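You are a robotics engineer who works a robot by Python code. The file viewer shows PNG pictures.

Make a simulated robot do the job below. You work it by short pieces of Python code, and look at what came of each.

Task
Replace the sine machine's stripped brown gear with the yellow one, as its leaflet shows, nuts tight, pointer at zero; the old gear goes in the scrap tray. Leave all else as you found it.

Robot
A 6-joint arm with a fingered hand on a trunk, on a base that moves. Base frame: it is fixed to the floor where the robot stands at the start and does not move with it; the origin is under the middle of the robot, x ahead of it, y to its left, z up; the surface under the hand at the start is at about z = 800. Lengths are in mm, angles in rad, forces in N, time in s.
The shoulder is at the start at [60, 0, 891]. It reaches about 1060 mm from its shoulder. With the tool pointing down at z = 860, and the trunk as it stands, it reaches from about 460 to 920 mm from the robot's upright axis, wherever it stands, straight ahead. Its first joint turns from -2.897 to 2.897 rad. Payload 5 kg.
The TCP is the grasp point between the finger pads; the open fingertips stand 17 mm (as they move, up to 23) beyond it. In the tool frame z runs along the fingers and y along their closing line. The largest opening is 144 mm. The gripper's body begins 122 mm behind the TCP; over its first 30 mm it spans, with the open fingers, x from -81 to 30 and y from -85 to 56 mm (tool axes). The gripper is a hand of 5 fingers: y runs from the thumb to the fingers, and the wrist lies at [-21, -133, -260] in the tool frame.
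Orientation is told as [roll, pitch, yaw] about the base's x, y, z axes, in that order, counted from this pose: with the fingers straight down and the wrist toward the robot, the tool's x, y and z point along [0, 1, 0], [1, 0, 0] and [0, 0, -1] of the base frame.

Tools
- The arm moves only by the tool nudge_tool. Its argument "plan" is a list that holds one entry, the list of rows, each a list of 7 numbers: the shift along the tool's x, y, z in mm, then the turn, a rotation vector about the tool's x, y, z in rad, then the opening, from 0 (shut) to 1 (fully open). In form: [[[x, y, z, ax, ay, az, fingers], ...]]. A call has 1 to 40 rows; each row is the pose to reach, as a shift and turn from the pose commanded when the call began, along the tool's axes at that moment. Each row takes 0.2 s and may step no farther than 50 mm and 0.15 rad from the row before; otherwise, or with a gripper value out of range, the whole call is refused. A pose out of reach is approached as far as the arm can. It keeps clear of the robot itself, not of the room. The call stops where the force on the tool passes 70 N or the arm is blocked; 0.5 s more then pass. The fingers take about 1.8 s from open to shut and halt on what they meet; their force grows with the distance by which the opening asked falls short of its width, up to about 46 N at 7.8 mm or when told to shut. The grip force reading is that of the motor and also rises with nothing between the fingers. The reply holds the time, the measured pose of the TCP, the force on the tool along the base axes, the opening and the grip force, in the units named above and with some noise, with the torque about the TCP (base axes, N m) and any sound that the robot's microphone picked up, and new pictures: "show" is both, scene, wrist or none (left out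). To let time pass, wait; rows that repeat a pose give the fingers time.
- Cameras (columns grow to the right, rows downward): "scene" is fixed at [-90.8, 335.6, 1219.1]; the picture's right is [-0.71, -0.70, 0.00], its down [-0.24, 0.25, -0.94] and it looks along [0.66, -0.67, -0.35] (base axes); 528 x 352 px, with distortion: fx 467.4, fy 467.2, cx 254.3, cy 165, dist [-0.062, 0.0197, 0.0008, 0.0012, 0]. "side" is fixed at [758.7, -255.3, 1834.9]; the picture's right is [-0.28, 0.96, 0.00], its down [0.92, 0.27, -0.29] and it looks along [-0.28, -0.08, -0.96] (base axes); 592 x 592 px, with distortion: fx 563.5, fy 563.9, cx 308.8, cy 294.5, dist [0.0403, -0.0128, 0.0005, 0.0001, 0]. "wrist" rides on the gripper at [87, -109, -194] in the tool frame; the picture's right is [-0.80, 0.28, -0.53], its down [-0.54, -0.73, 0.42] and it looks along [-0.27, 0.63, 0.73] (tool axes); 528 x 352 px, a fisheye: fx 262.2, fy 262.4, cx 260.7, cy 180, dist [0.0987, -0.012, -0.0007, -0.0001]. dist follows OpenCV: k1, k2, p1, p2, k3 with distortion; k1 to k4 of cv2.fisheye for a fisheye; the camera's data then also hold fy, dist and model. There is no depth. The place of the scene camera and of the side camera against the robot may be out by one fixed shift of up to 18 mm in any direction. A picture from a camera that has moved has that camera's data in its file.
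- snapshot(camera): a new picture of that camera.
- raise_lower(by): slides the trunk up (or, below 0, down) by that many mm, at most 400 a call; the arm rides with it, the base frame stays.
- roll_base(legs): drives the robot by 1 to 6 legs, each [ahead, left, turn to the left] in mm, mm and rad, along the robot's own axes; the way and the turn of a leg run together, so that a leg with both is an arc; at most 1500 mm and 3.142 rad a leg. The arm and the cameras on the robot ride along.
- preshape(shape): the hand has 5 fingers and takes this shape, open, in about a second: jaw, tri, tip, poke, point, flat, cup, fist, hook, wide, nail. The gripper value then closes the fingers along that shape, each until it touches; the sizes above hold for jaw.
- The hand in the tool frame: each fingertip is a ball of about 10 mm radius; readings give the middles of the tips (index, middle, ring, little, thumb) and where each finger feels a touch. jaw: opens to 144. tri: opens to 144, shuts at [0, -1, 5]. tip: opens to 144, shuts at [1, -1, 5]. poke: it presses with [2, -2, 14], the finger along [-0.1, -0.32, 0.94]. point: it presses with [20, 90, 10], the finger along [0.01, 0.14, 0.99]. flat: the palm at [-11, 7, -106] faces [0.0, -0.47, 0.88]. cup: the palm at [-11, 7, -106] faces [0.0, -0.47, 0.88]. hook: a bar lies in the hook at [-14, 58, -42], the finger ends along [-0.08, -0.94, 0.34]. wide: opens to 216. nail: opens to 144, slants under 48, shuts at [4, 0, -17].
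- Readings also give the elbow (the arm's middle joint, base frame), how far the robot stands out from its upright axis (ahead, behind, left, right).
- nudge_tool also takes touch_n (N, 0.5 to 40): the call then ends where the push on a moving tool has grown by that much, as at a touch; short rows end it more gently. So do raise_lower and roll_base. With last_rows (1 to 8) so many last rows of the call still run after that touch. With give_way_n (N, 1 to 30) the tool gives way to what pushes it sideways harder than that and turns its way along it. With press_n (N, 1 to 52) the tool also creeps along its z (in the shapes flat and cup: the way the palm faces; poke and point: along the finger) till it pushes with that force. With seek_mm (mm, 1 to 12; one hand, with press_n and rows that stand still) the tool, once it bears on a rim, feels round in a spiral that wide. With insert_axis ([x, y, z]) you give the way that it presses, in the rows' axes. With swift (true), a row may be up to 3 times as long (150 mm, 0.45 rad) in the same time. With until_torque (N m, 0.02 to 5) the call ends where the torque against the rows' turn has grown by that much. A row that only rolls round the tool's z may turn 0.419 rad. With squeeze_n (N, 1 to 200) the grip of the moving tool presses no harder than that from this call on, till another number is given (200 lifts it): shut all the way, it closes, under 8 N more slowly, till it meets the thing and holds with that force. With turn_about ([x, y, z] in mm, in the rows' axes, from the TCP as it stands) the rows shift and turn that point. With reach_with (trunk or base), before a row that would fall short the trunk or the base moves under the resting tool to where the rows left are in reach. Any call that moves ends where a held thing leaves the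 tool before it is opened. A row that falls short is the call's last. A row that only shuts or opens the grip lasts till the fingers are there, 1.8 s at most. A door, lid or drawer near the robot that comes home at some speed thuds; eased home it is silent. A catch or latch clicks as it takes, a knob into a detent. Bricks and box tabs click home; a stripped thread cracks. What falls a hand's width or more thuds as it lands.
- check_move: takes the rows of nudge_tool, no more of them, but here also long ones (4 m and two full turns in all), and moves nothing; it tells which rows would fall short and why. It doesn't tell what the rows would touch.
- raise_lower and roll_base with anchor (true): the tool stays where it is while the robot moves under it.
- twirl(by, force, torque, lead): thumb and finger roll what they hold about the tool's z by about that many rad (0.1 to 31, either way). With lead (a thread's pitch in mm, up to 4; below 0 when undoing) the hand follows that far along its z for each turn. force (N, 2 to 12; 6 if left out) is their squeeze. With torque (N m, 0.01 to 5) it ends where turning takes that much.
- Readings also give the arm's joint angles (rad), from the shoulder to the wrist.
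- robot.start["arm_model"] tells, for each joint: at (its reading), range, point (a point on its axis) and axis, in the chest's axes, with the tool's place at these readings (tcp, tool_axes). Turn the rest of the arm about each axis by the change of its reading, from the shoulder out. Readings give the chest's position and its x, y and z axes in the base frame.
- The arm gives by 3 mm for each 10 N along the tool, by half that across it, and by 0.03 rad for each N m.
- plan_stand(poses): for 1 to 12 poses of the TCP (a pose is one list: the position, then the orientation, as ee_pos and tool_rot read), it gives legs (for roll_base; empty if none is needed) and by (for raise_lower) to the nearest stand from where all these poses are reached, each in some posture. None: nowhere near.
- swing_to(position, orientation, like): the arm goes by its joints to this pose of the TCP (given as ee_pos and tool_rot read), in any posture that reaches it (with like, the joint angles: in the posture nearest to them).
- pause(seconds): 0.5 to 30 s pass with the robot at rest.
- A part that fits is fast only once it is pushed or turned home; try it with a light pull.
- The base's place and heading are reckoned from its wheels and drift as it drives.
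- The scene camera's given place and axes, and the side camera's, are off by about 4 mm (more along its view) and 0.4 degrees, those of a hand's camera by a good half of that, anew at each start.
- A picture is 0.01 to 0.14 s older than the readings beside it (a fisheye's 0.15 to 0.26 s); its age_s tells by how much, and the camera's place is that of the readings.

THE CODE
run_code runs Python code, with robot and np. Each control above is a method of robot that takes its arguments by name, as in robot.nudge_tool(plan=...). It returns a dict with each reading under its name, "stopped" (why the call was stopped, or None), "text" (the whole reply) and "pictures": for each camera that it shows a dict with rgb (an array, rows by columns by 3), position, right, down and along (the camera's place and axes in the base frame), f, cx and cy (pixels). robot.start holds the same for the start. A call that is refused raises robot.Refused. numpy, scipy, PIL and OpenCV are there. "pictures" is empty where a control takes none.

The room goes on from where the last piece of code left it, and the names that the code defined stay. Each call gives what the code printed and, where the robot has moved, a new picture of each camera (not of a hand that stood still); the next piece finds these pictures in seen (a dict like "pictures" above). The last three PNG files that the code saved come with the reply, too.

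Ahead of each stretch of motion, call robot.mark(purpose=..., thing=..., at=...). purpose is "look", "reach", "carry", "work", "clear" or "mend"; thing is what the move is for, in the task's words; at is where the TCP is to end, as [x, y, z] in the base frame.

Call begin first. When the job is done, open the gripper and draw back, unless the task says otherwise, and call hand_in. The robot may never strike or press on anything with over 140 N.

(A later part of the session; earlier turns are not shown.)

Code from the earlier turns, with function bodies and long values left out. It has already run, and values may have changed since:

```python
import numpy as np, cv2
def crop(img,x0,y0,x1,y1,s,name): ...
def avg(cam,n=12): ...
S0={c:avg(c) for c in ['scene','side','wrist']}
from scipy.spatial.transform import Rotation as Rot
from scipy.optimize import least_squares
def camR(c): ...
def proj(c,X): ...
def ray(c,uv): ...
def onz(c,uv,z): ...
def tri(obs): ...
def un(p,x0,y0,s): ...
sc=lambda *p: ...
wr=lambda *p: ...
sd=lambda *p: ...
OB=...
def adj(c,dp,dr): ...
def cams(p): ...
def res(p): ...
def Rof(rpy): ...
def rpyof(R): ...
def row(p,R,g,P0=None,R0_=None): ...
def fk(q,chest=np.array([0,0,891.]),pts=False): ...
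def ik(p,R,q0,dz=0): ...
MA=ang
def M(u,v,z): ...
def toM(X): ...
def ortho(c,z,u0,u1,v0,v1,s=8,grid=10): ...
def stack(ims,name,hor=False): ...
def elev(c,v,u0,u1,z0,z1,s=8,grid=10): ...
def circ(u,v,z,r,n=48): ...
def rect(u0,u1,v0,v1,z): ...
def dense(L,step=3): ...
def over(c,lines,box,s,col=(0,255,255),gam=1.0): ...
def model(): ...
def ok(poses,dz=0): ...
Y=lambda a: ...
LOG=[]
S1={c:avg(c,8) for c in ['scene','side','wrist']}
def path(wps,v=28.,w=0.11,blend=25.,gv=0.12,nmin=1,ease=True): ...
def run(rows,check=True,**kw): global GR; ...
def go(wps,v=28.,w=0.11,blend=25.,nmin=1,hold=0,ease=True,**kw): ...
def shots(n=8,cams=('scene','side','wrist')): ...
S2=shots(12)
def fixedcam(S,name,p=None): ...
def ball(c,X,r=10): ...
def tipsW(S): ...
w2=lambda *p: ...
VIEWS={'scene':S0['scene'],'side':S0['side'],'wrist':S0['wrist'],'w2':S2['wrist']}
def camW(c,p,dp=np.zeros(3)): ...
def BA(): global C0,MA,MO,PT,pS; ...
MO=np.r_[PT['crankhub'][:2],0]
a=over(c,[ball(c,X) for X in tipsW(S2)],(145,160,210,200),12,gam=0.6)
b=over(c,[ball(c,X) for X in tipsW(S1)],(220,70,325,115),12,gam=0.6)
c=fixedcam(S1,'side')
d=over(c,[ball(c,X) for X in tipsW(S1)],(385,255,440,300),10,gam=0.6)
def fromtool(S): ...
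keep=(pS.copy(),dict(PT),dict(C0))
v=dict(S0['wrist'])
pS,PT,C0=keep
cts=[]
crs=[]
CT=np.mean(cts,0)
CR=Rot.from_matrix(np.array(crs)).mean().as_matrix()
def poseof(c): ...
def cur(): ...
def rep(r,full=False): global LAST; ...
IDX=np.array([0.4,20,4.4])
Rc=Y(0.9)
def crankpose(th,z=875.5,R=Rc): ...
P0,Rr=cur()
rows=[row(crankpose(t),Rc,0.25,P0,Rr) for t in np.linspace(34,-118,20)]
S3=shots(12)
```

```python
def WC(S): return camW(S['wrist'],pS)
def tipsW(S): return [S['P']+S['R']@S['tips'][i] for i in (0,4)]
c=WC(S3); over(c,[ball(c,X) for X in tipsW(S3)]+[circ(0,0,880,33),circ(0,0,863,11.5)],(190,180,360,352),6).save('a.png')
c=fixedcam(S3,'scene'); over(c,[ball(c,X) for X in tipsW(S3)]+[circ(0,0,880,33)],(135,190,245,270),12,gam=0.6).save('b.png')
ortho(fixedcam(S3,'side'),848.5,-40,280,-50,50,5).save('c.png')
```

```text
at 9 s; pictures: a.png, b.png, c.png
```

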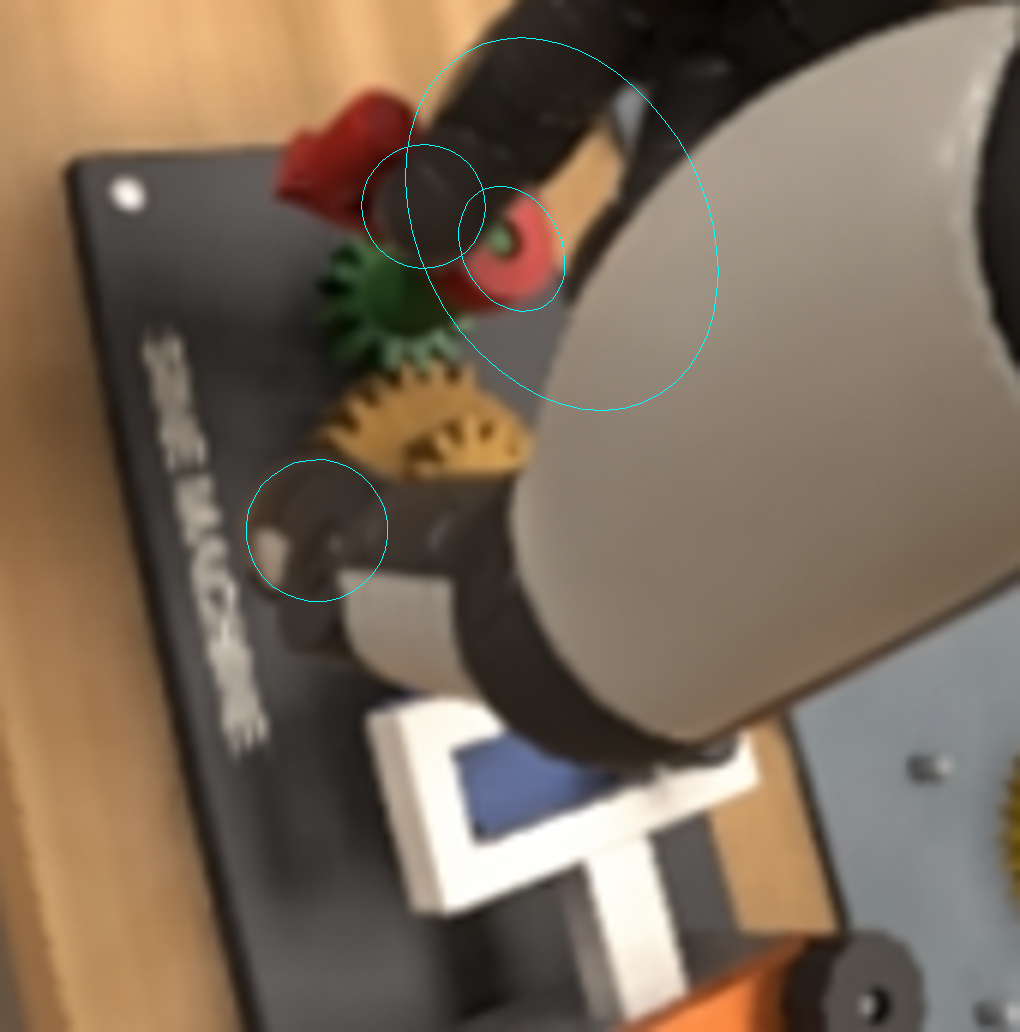

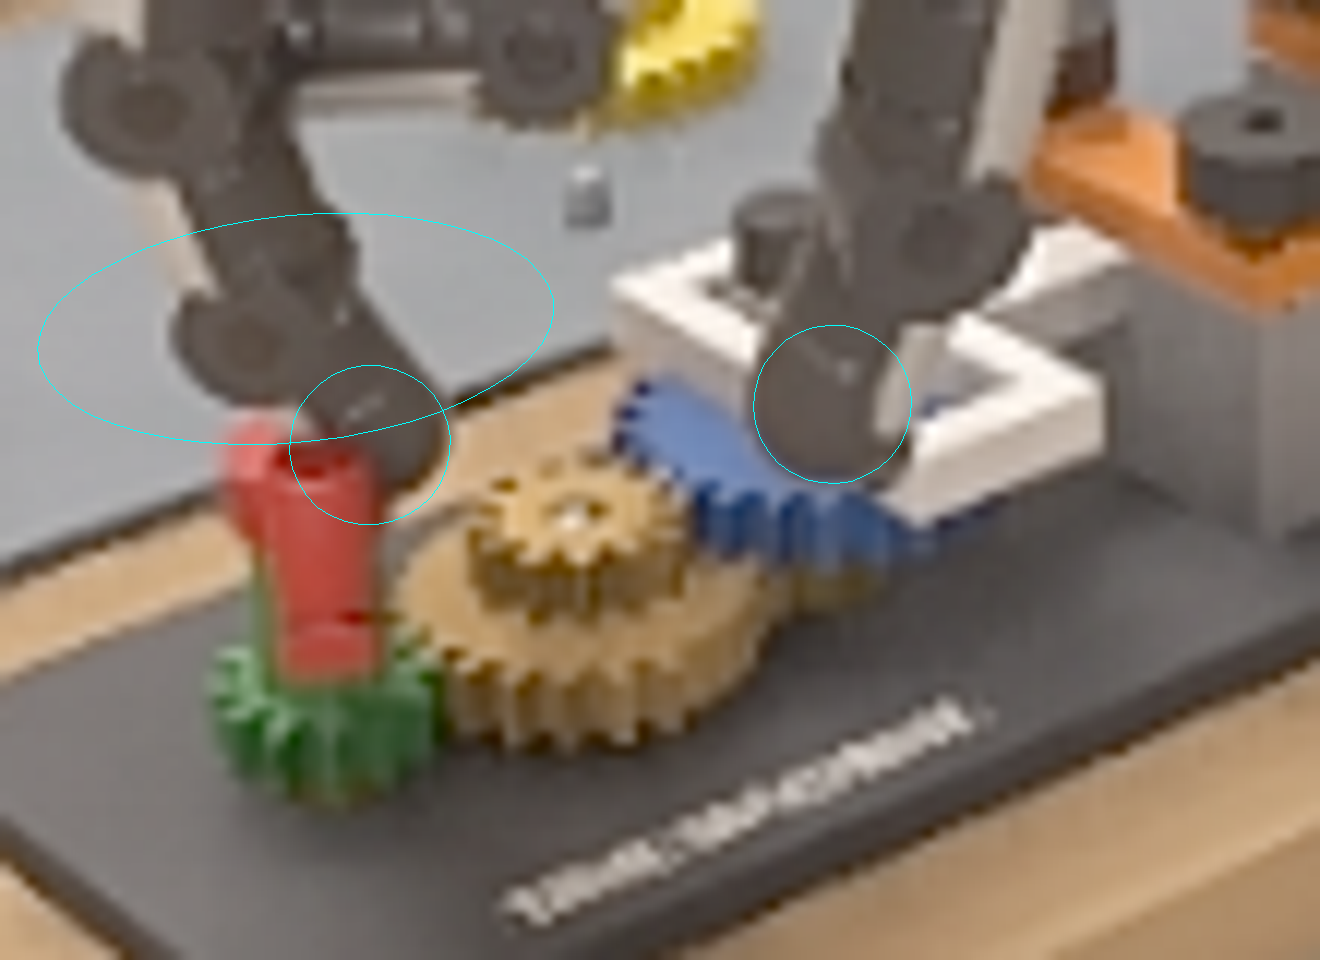

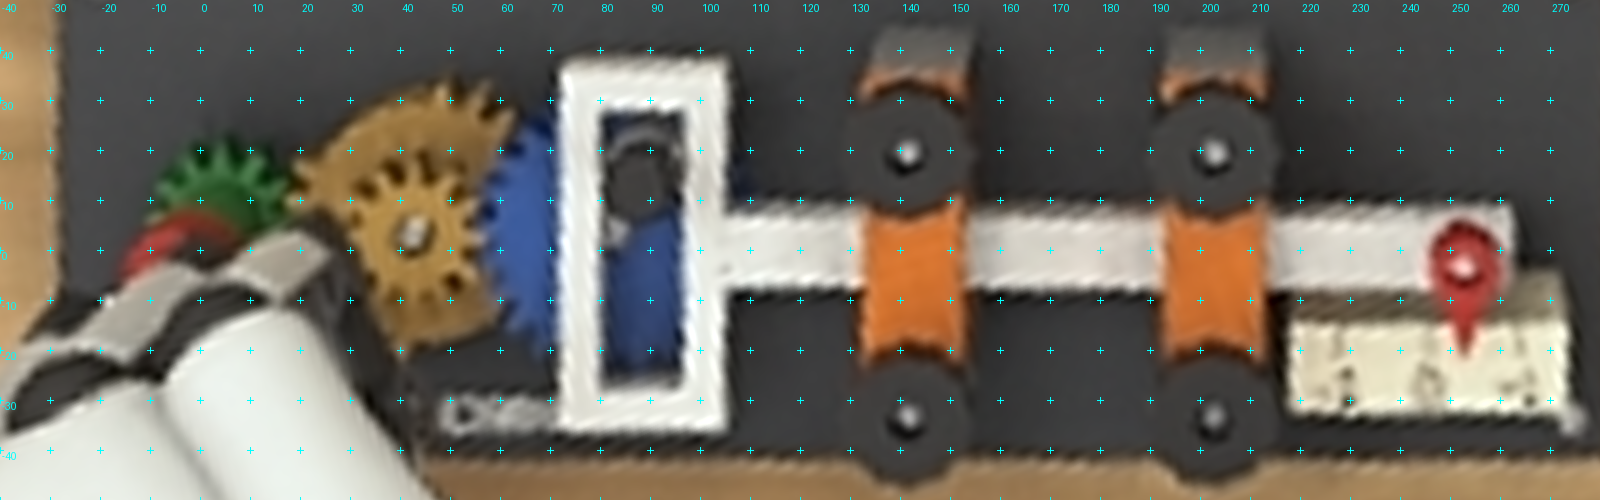

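```python
PIN=np.array([0.5,-1.1,4.6])
NUT=dict(FL=(143.2,25.7),NL=(143.2,-25.7),FR=(203.1,25.9),NR=(203.1,-25.4))
def tcp(X,R): return np.array(X)-R@PIN
Rn=Y(0.8)
P0,_=cur()
robot.mark(purpose='reach',thing='nut (far left)',at=tcp(M(*NUT['FL'],867.5),Rn).tolist())
go([(P0+[6,-6,2],Rc,0.25),(P0+[10,-14,30],Rc,0.25),(tcp(M(*NUT['FL'],903),Rn),Rn,0.26),(tcp(M(*NUT['FL'],886),Rn),Rn,0.26)],v=22,blend=12,hold=1)
S4=shots(12)
c=WC(S4); over(c,model()+[ball(c,X) for X in tipsW(S4)],(150,130,350,352),5.5).save('a.png')
c=fixedcam(S4,'scene'); over(c,[ball(c,X) for X in tipsW(S4)]+[circ(0,0,880,33),circ(0,0,863,11.5)],(135,150,265,270),10,gam=0.6).save('b.png')
ortho(fixedcam(S4,'side'),863,-50,120,-50,50,8).save('c.png')
```

```text
t 12.2 M [142.9   24.83 889.25] rpy [0.005, 0.003, 0.813] ee-P [ 1.68  1.2  -1.15] F [-0.1, 0.4, -0.6] T [0.01, -0.01, 0.0] w 37.3 gf 0.0 stop None
   tips [-0.2, 28.0, 4.8] [-0.2, -30.0, 3.7] ["joints allow a turn about the tool's z of: [1.047, -0.873]"]
at 12 s; pictures: scene, wrist, side, a.png, b.png, c.png
```

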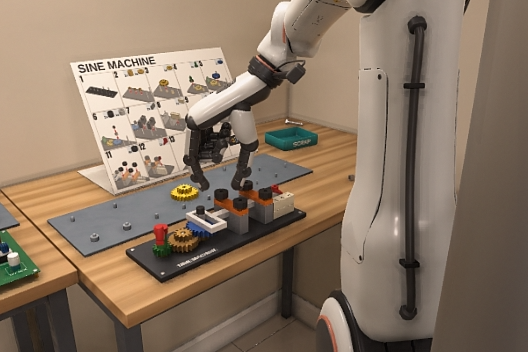

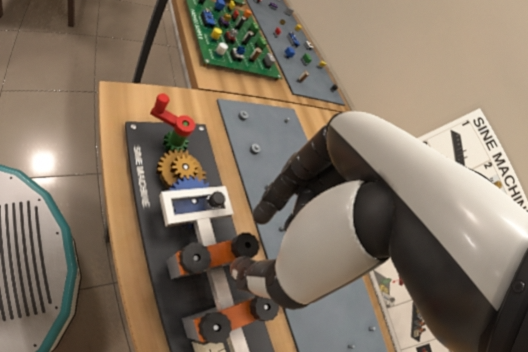

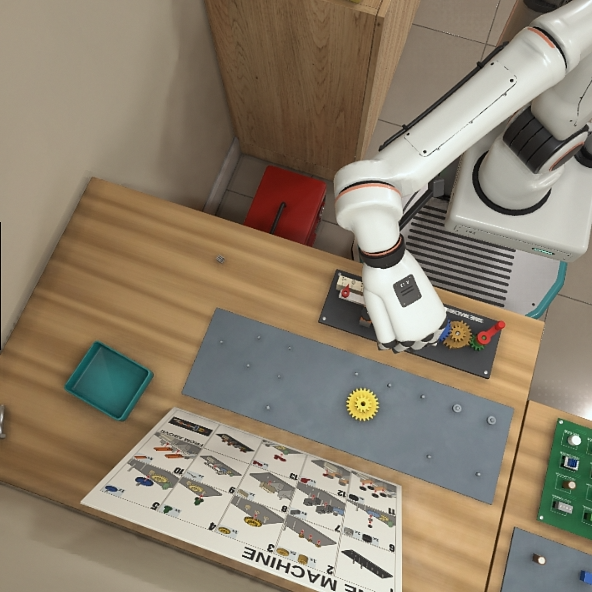

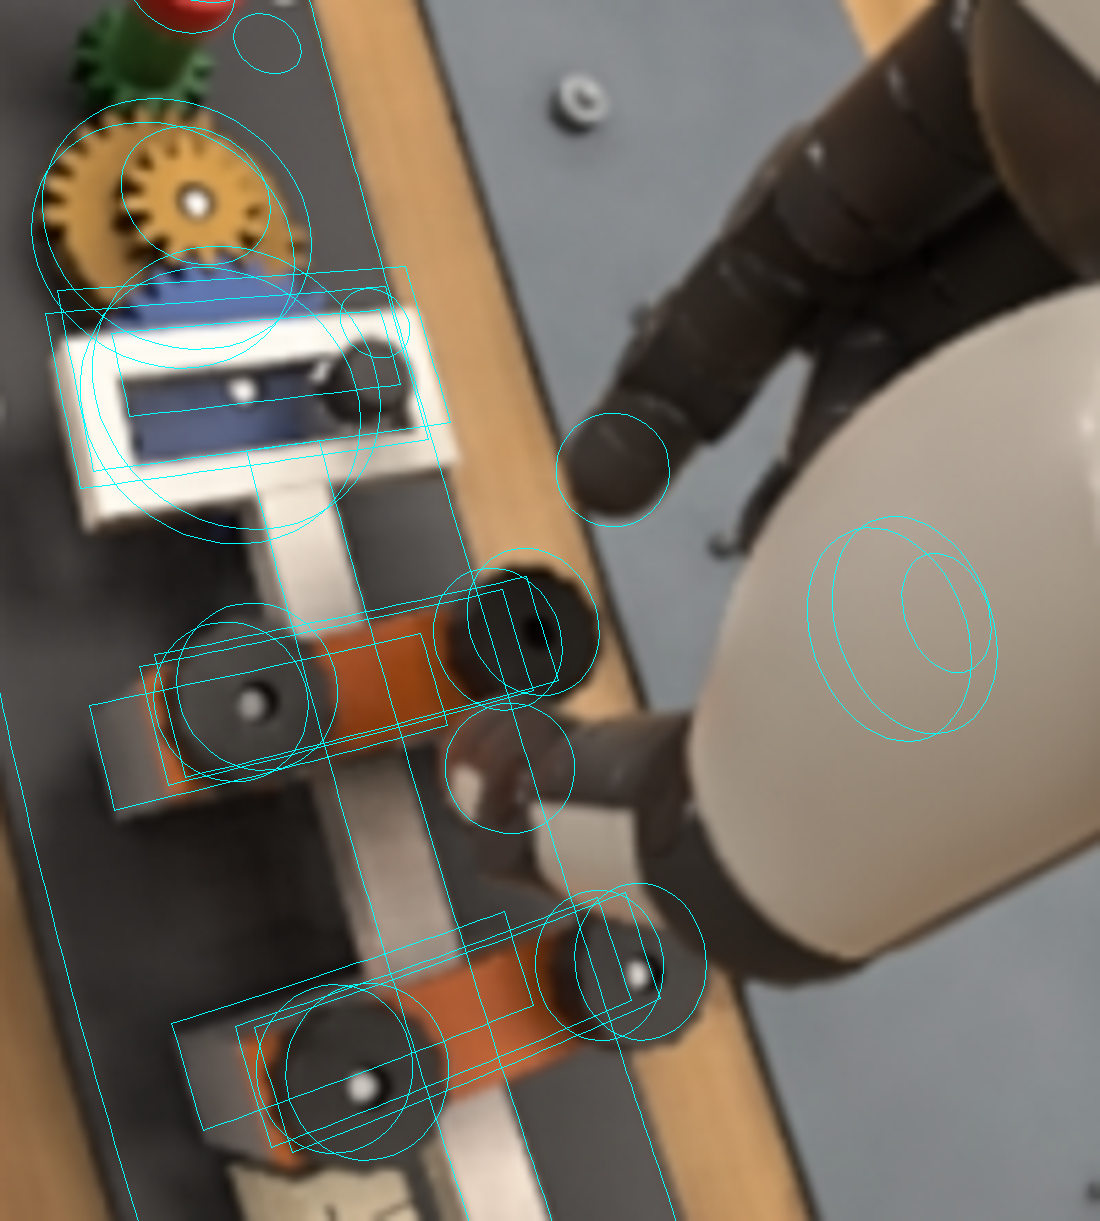

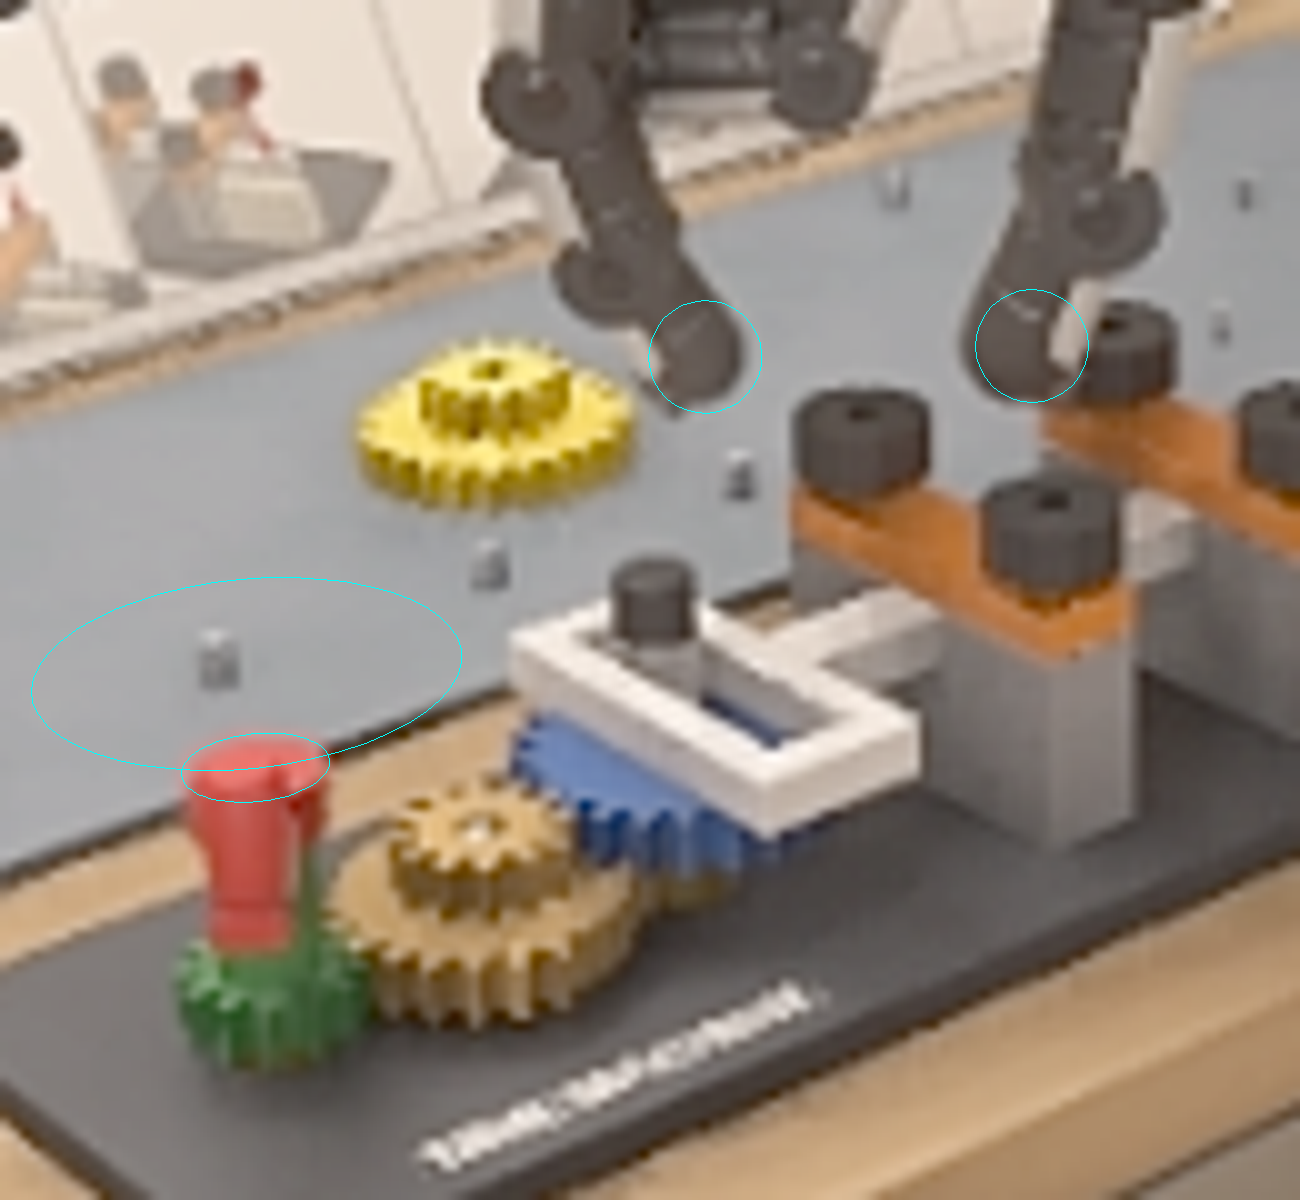

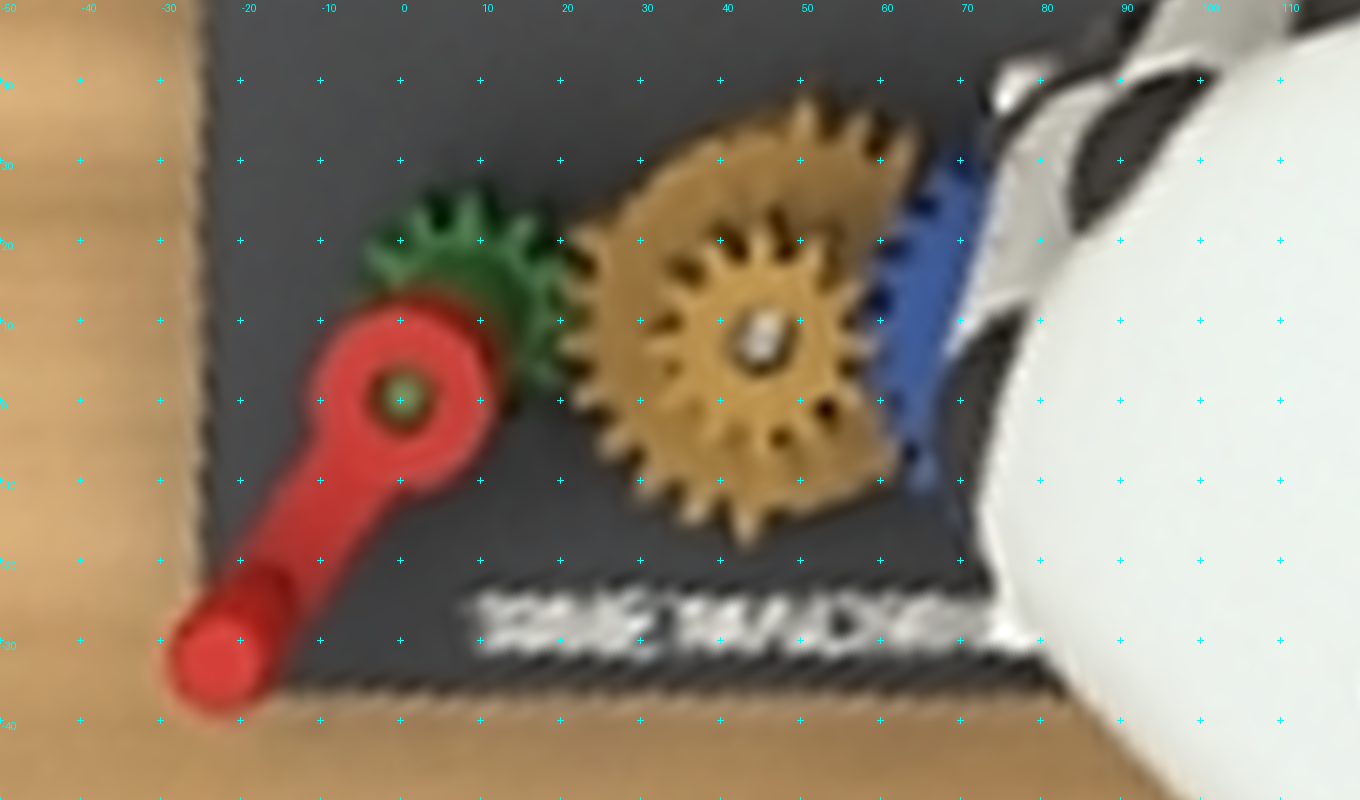

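```python
S4b=shots(12)
print(S4['wrist']['position'],S4b['wrist']['position'],S4['wrist']['age_s'],S4b['wrist']['age_s'],rpyof(S4['R']).round(4).tolist(),rpyof(S4b['R']).round(4).tolist())
g=lambda S,b:cv2.cvtColor(S['wrist']['rgb'],cv2.COLOR_RGB2GRAY)[b[1]:b[3],b[0]:b[2]].astype(np.float32)
print(cv2.phaseCorrelate(g(S4,(130,100,230,340)),g(S4b,(130,100,230,340))))
r=robot.snapshot(camera='wrist'); print({k:v for k,v in r.items() if k!='pictures'})
c=WC(S4b); over(c,[],(110,90,310,352),5).save('a.png')
```

```text
[ 350.  -186.2 1084.1] [ 350.  -186.2 1084.1] 0.192 0.192 [0.0049, 0.0029, 0.8133] [0.0049, 0.0029, 0.8133]
((0.005108023269954742, -0.005363623468568335), 1.0005824254353841)
{'stopped': None, 'text': 'taken', 'taken': ''}
at 12 s; pictures: a.png
```

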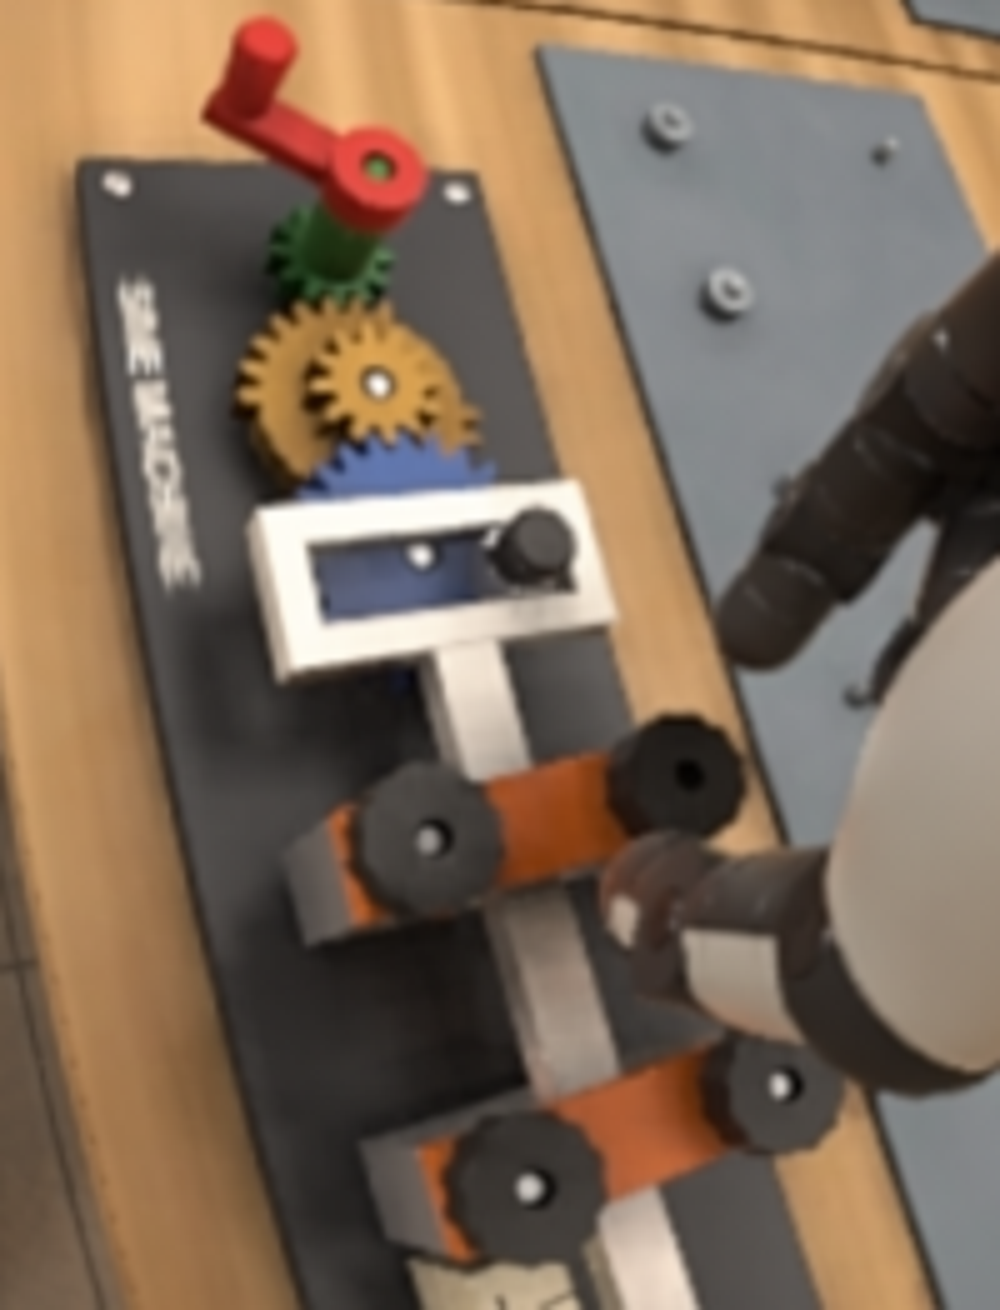

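```python
w4=lambda *p:un(p,110,90,5)
VIEWS['w4']=S4b['wrist']
for k,p in dict(scrNL=(117,184),scrFL=(457,192),crankhub=(378,167),axle2=(378,384),axle3=(421,555),nutFL=(690,775),nutNL=(433,837),nutFR=(785,1085),nutNR=(535,1187)).items(): OB[k]['w4']=w4(*p)
LOOSE={'w2':2.0}
def BA(verbose=True):
    global pS,PT,C0,MO,MA
    names=list(OB); wv=[k for k in VIEWS if k[0]=='w']; n0=21+3*len(wv); sp=np.repeat([LOOSE.get(k,0.3) for k in wv],3)
    def cams(p):
        C=dict(scene=fixedcam(VIEWS,'scene',p),side=fixedcam(VIEWS,'side',p))
        for i,k in enumerate(wv): C[k]=camW(VIEWS[k],p,p[21+3*i:24+3*i])
        return C
    def res(p):
        C=cams(p); X=p[n0:].reshape(-1,3); r=[]
        for c in C:
            I=[i for i,k in enumerate(names) if c in OB[k]]
            r+=list(((proj(C[c],X[I])-np.array([OB[names[i]][c] for i in I]))/0.25).ravel())
        r+=list(p[0:3]/9)+list(p[3:6]/2.5)+list(p[6:9]/0.004)+list(p[9:12]/2.5)+list(p[12:15]/0.004)+list(p[15:18]/1.5)+list(p[18:21]/0.0025)+list(p[21:n0]/sp)
        for g in (['scrFL','scrNL','scrFR','scrNR'],['nutFL','nutNL','nutFR','nutNR'],['peg3','peg4','peg5']):
            z=np.array([X[names.index(k),2] for k in g]); r+=list((z-z.mean())/0.1)
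        return np.array(r)
    X0=np.array([PT[k] if k in PT else tri([(VIEWS[c],uv) for c,uv in OB[k].items()])[0] for k in names])
    s=least_squares(res,np.r_[pS,np.zeros(n0-21),X0.ravel()],x_scale='jac',loss='soft_l1',f_scale=2)
    pS=s.x[:21].copy(); C0=cams(s.x); sg=np.sqrt(np.diag(np.linalg.inv(s.jac.T@s.jac)))
    PT={k:s.x[n0+3*i:n0+3+3*i] for i,k in enumerate(names)}
    print('cost',s.cost,'shift',pS[:3],'wrist',pS[15:18],pS[18:21]*1000,'dp',s.x[21:n0],'sig',sg[n0:n0+3])
BA(); MO=np.r_[PT['crankhub'][:2],0]
for k in PT: print(k,PT[k],toM(PT[k]),{c:(proj(C0[c],PT[k])[0]-OB[k][c]).round(1).tolist() for c in OB[k] if c[0]=='w'})
c=WC(S4); over(c,model()+[ball(c,X) for X in tipsW(S4)],(150,130,350,352),5.5).save('a.png')
```

```text
cost 37.29225977979505 shift [-0.97 -0.01 -8.81] wrist [ 2.25 -1.84  2.51] [-0.54  0.69 -0.32] dp [ 0.   -0.16  0.01 -1.03 -1.58  0.06  0.02  0.2   0.  ] sig [0.8  0.86 2.35]
scrFL [516.33   2.96 812.86] [-29.4   45.75 812.86] {'wrist': [0.1, 0.1], 'w2': [-0.2, 0.1], 'w4': [0.1, 0.1]}
scrNL [424.71   7.13 812.84] [-29.23 -45.96 812.84] {'wrist': [0.0, -0.3], 'w2': [-0.4, 0.3], 'w4': [0.1, -0.2]}
scrFR [ 501.98 -302.82  812.85] [276.71  45.88 812.85] {'wrist': [-0.1, 0.0]}
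scrNR [ 410.01 -297.5   812.83] [275.75 -46.24 812.83] {}
nutFL [ 488.52 -168.75  872.2 ] [143.43  26.1  872.2 ] {'wrist': [0.0, 0.0], 'w2': [0.7, -0.2], 'w4': [-0.7, 0.3]}
nutNL [ 436.73 -166.29  872.19] [143.42 -25.75 872.19] {'wrist': [0.3, 0.1], 'w4': [0.1, -0.0]}
nutFR [ 485.75 -228.68  872.18] [203.43  26.16 872.18] {'wrist': [0.0, -0.1], 'w4': [-0.1, -0.0]}
nutNR [ 434.09 -226.2   872.18] [203.39 -25.56 872.18] {'wrist': [-0.1, -0.0], 'w4': [0.1, -0.0]}
crankhub [469.24 -24.24 862.37] [  0.     0.   862.37] {'wrist': [-0.1, -0.2], 'w2': [-0.2, 0.1], 'w4': [0.1, -0.1]}
knob [467.77 -57.21 879.63] [ 32.99   0.09 879.63] {'wrist': [-0.3, 0.6], 'w2': [0.8, -0.3]}
axle2 [467.37 -64.84 837.27] [ 40.64   0.05 837.27] {'wrist': [0.0, -0.0], 'w2': [-0.3, 0.0], 'w4': [0.1, -0.1]}
axle3 [ 465.49 -105.82  837.79] [ 81.66   0.11 837.79] {'wrist': [-0.0, 0.0], 'w2': [0.1, 0.0], 'w4': [-0.1, -0.0]}
cap [ 482.95 -106.76  861.99] [ 81.77  17.6  861.99] {'wrist': [-0.2, 0.1]}
yellow [ 634.18 -195.06  828.89] [162.82 172.83 828.89] {'wrist': [-0.1, 0.1], 'w2': [0.0, 0.1]}
ptr [ 457.66 -269.88  859.23] [245.91   0.05 859.23] {'wrist': [-0.0, -0.3]}
peg3 [590.64 -96.04 816.51] [ 65.98 124.66 816.51] {'wrist': [0.2, -0.0]}
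peg4 [ 587.43 -157.19  816.5 ] [127.21 124.34 816.5 ] {'wrist': [0.4, -0.0]}
peg5 [ 584.98 -219.04  816.52] [189.1  124.82 816.52] {'wrist': [0.2, 0.2], 'w2': [-0.1, -0.0]}
at 12 s; pictures: a.png
```

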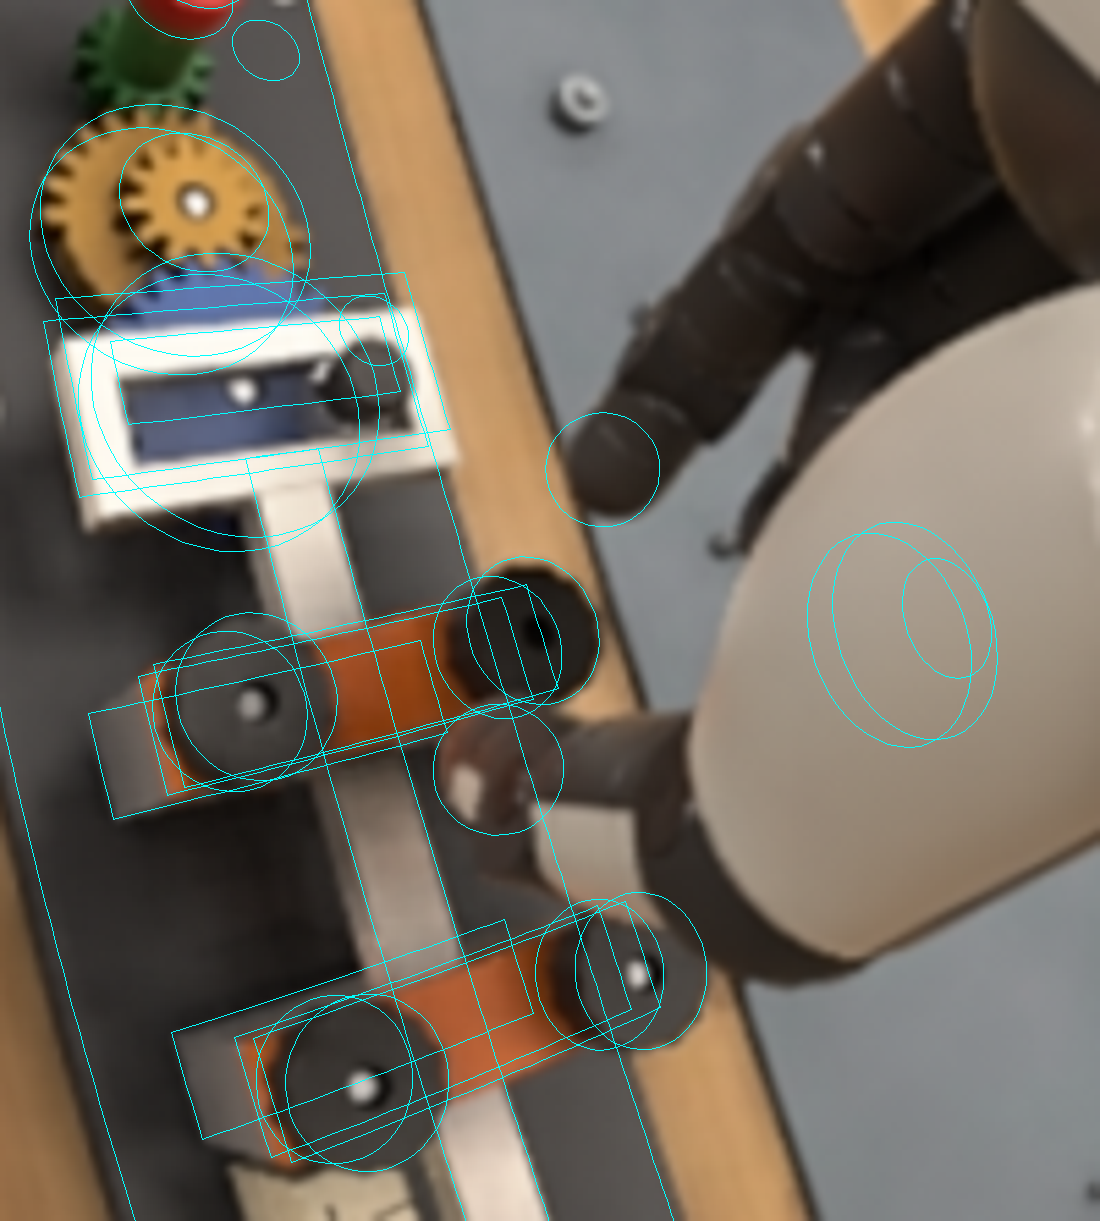

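```python
def cur(): return np.array(LAST['ee_pos'],float),Rof(LAST['tool_rot'])
def rep(r,full=False):
    global LAST; LAST=r; L={k:v for k,v in r.items() if k!='pictures'}; LOG.append(L); P,R=cur()
    Pk,Rk=poseof(robot.snapshot(camera='wrist')['pictures']['wrist']); L['Pk']=Pk; L['Rk']=Rk
    if full: print(r['text'])
    print('t',r.get('clock'),'M',toM(P),'rpy',r['tool_rot'],'ee-fk',P-Pk,'F',r['contact_force'],'T',r['wrist_torque'],'w',r['width'],'gf',r['gripper_force'],'stop',r['stopped'])
for S,L in ((S0,robot.start),(S1,LOG[0]),(S2,LOG[1]),(S3,LOG[3]),(S4,LOG[4]),(S4b,LOG[4])):
    print(1000*Rot.from_matrix(Rof(L['tool_rot'])@S['R'].T).as_rotvec(),L['ee_pos']-S['P'])
    S['P'],S['R']=np.array(L['ee_pos']),Rof(L['tool_rot'])
def fromtool(S):
    c=dict(S['wrist']); c['position']=S['P']+S['R']@CT; c['right'],c['down'],c['along']=CR@S['R'].T; return c
def WC(S): return camW(fromtool(S),pS)
VIEWS['wrist']=fromtool(S0);VIEWS['w2']=fromtool(S2);VIEWS['w4']=fromtool(S4b)
LOOSE={'w2':0.7}; BA(); print(PT['nutFL'])
c=WC(S4); MO=np.r_[PT['crankhub'][:2],0]
over(c,model()+[ball(c,X) for X in tipsW(S4)],(150,130,350,352),5.5).save('a.png')
c=fixedcam(S4,'scene'); over(c,[ball(c,X) for X in tipsW(S4)],(180,160,265,215),14,gam=0.6).save('b.png')
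```

```text
[-0.13 -1.62 -0.24] [ 1.16  0.71 -1.81]
[-0.2  -1.17 -1.02] [ 1.27  0.62 -1.84]
[-1.39  0.69 -0.41] [ 0.42 -0.95 -0.44]
[-3.06 -0.04 -1.19] [ 0.98 -1.46 -1.04]
[0.65 0.85 0.71] [ 1.68  1.2  -1.15]
[0.65 0.85 0.71] [ 1.68  1.2  -1.15]
cost 35.53366814853753 shift [  0.53   0.31 -11.21] wrist [ 2.13 -1.77  2.25] [ 0.13  0.75 -0.34] dp [ 0.01 -0.15  0.07  0.    0.28 -0.24 -0.01  0.09 -0.01] sig [0.77 0.82 2.24]
[ 489.46 -167.68  871.98]
at 12 s; pictures: a.png, b.png
```

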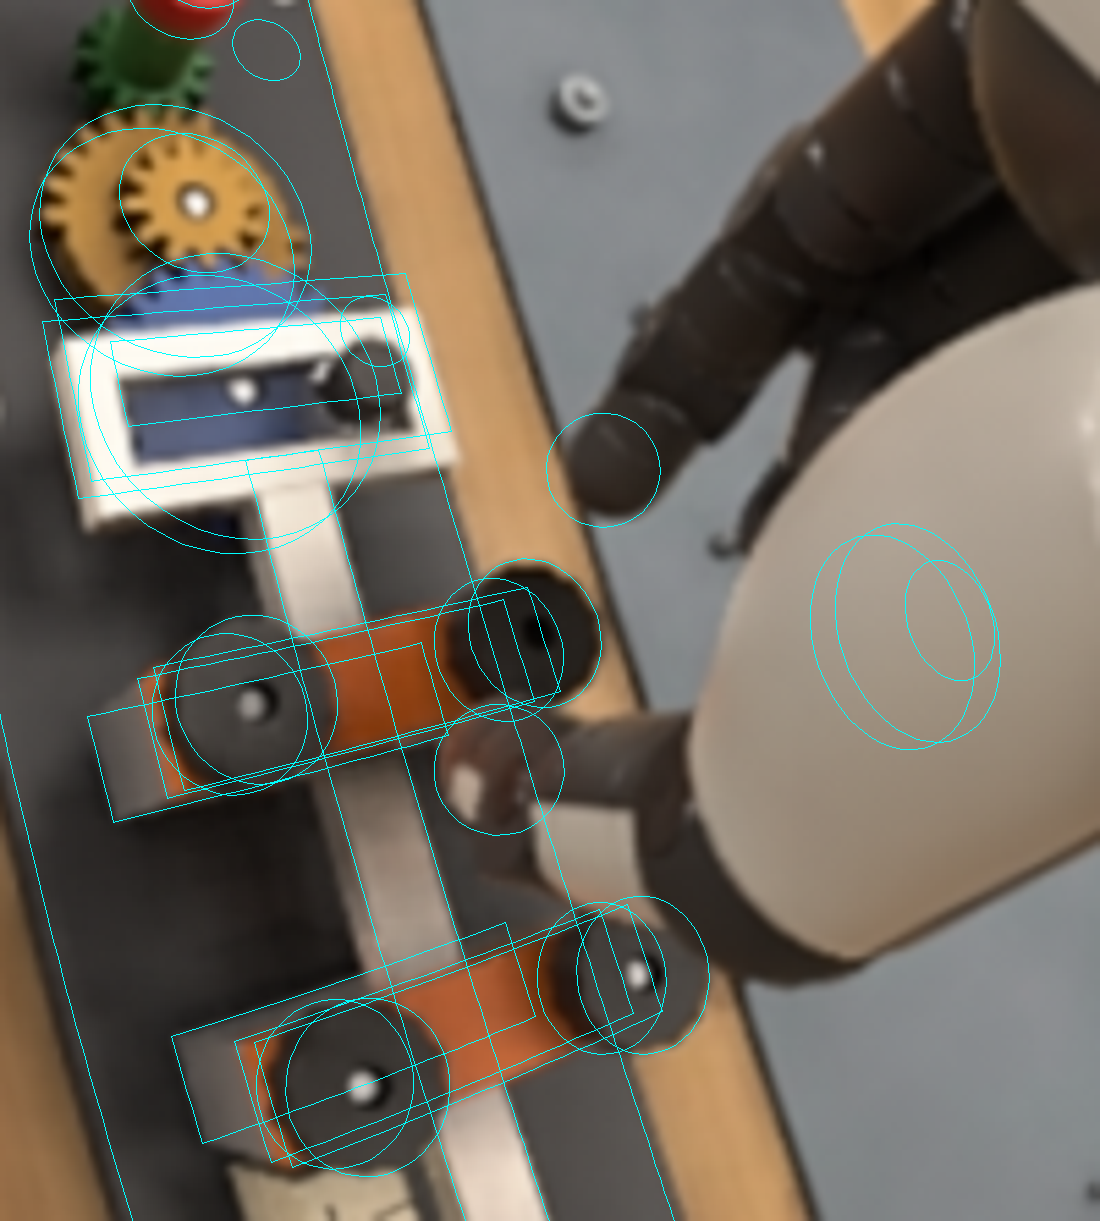

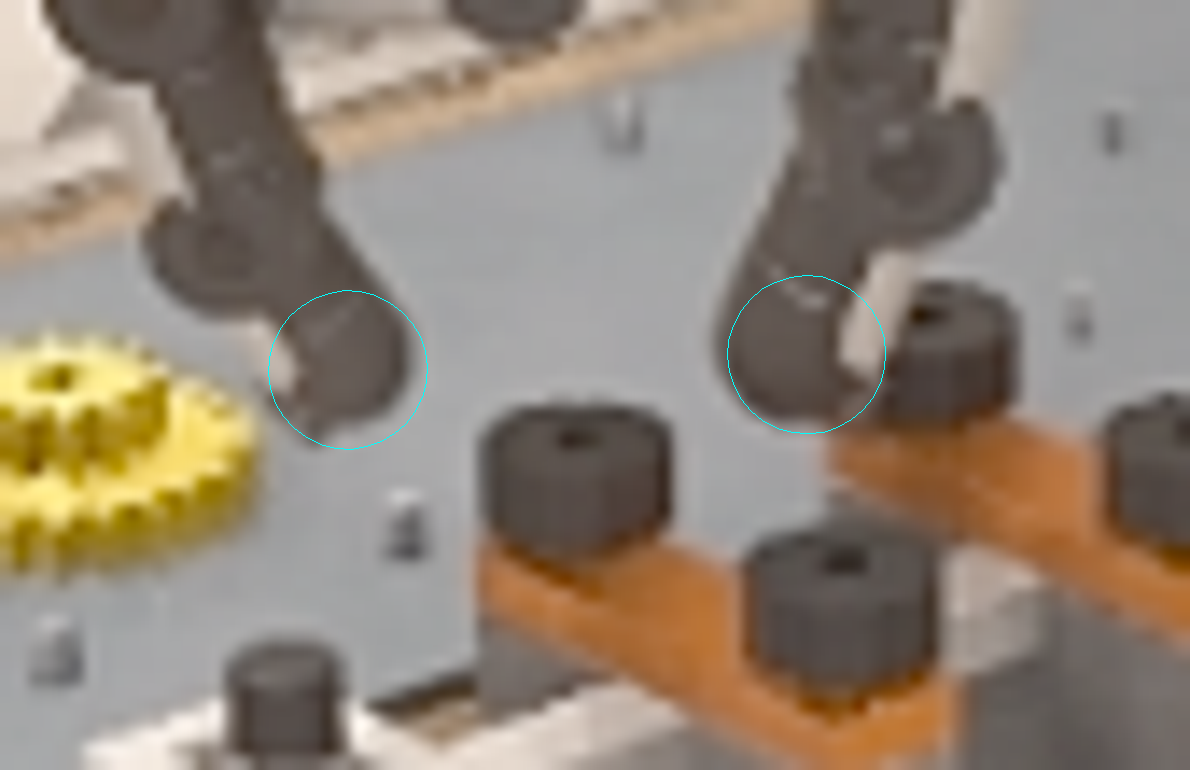

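```python
def shots(n=8,cams=('scene','side','wrist')):
    d={c:avg(c,n if c=='wrist' else 3) for c in cams}; d['P'],d['R']=cur(); d['tips']=np.array(LAST['fingertips']); return d
for k in NUT: print(k,toM(PT['nut'+k]))
NUT=dict(FL=(143.4,25.9),NL=(143.4,-25.7),FR=(203.4,26.0),NR=(203.4,-25.6))
PIN=np.array([-0.3,-0.4,4.3])
go([(tcp(M(*NUT['FL'],866),Rn),Rn,0.26)],v=8,touch_n=5)
P0,Rr=cur()
run([[0,0,0,0,0,0,0.0]]*2,squeeze_n=6)
S5=shots(12)
c=WC(S5); a=over(c,[circ(*NUT['FL'],872,12.5)]+[ball(c,X) for X in tipsW(S5)],(210,190,310,300),8,gam=0.6)
c=fixedcam(S5,'scene'); b=over(c,[ball(c,X) for X in tipsW(S5)],(195,165,250,220),14,gam=0.6); stack([a,b],'a.png',True)
```

```text
FL [143.09  26.05 871.98]
NL [143.09 -25.64 871.97]
FR [202.85  26.11 871.96]
NR [202.84 -25.42 871.96]
t 14.0 M [144.33  25.64 871.9 ] rpy [0.0, 0.004, 0.794] ee-fk [ 0.8  -0.75 -0.54] F [-0.3, 0.1, -0.3] T [-0.01, -0.01, 0.02] w 37.3 gf 0.1 stop None
   tips [-0.2, 28.0, 4.8] [-0.2, -30.0, 3.7] ["joints allow a turn about the tool's z of: [1.047, -0.873]"]
t 15.5 M [144.15  25.23 872.3 ] rpy [0.0, 0.004, 0.794] ee-fk [ 0.75 -0.66 -0.47] F [-1.1, 0.4, 0.4] T [-0.02, -0.04, -0.02] w 21.3 gf 6.1 stop None
   tips [0.7, 20.5, 5.6] [-0.4, -21.9, 4.7] ['mean force: [-0.31, -0.33, 0.17]', 'touch: [[1.6, 12.6, 6.5], -, -, -, [0.2, -13.4, 3.3]]', "joints allow a turn about the tool's z of: [1.047, -0.873]"]
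at 16 s; pictures: scene, wrist, side, a.png
```

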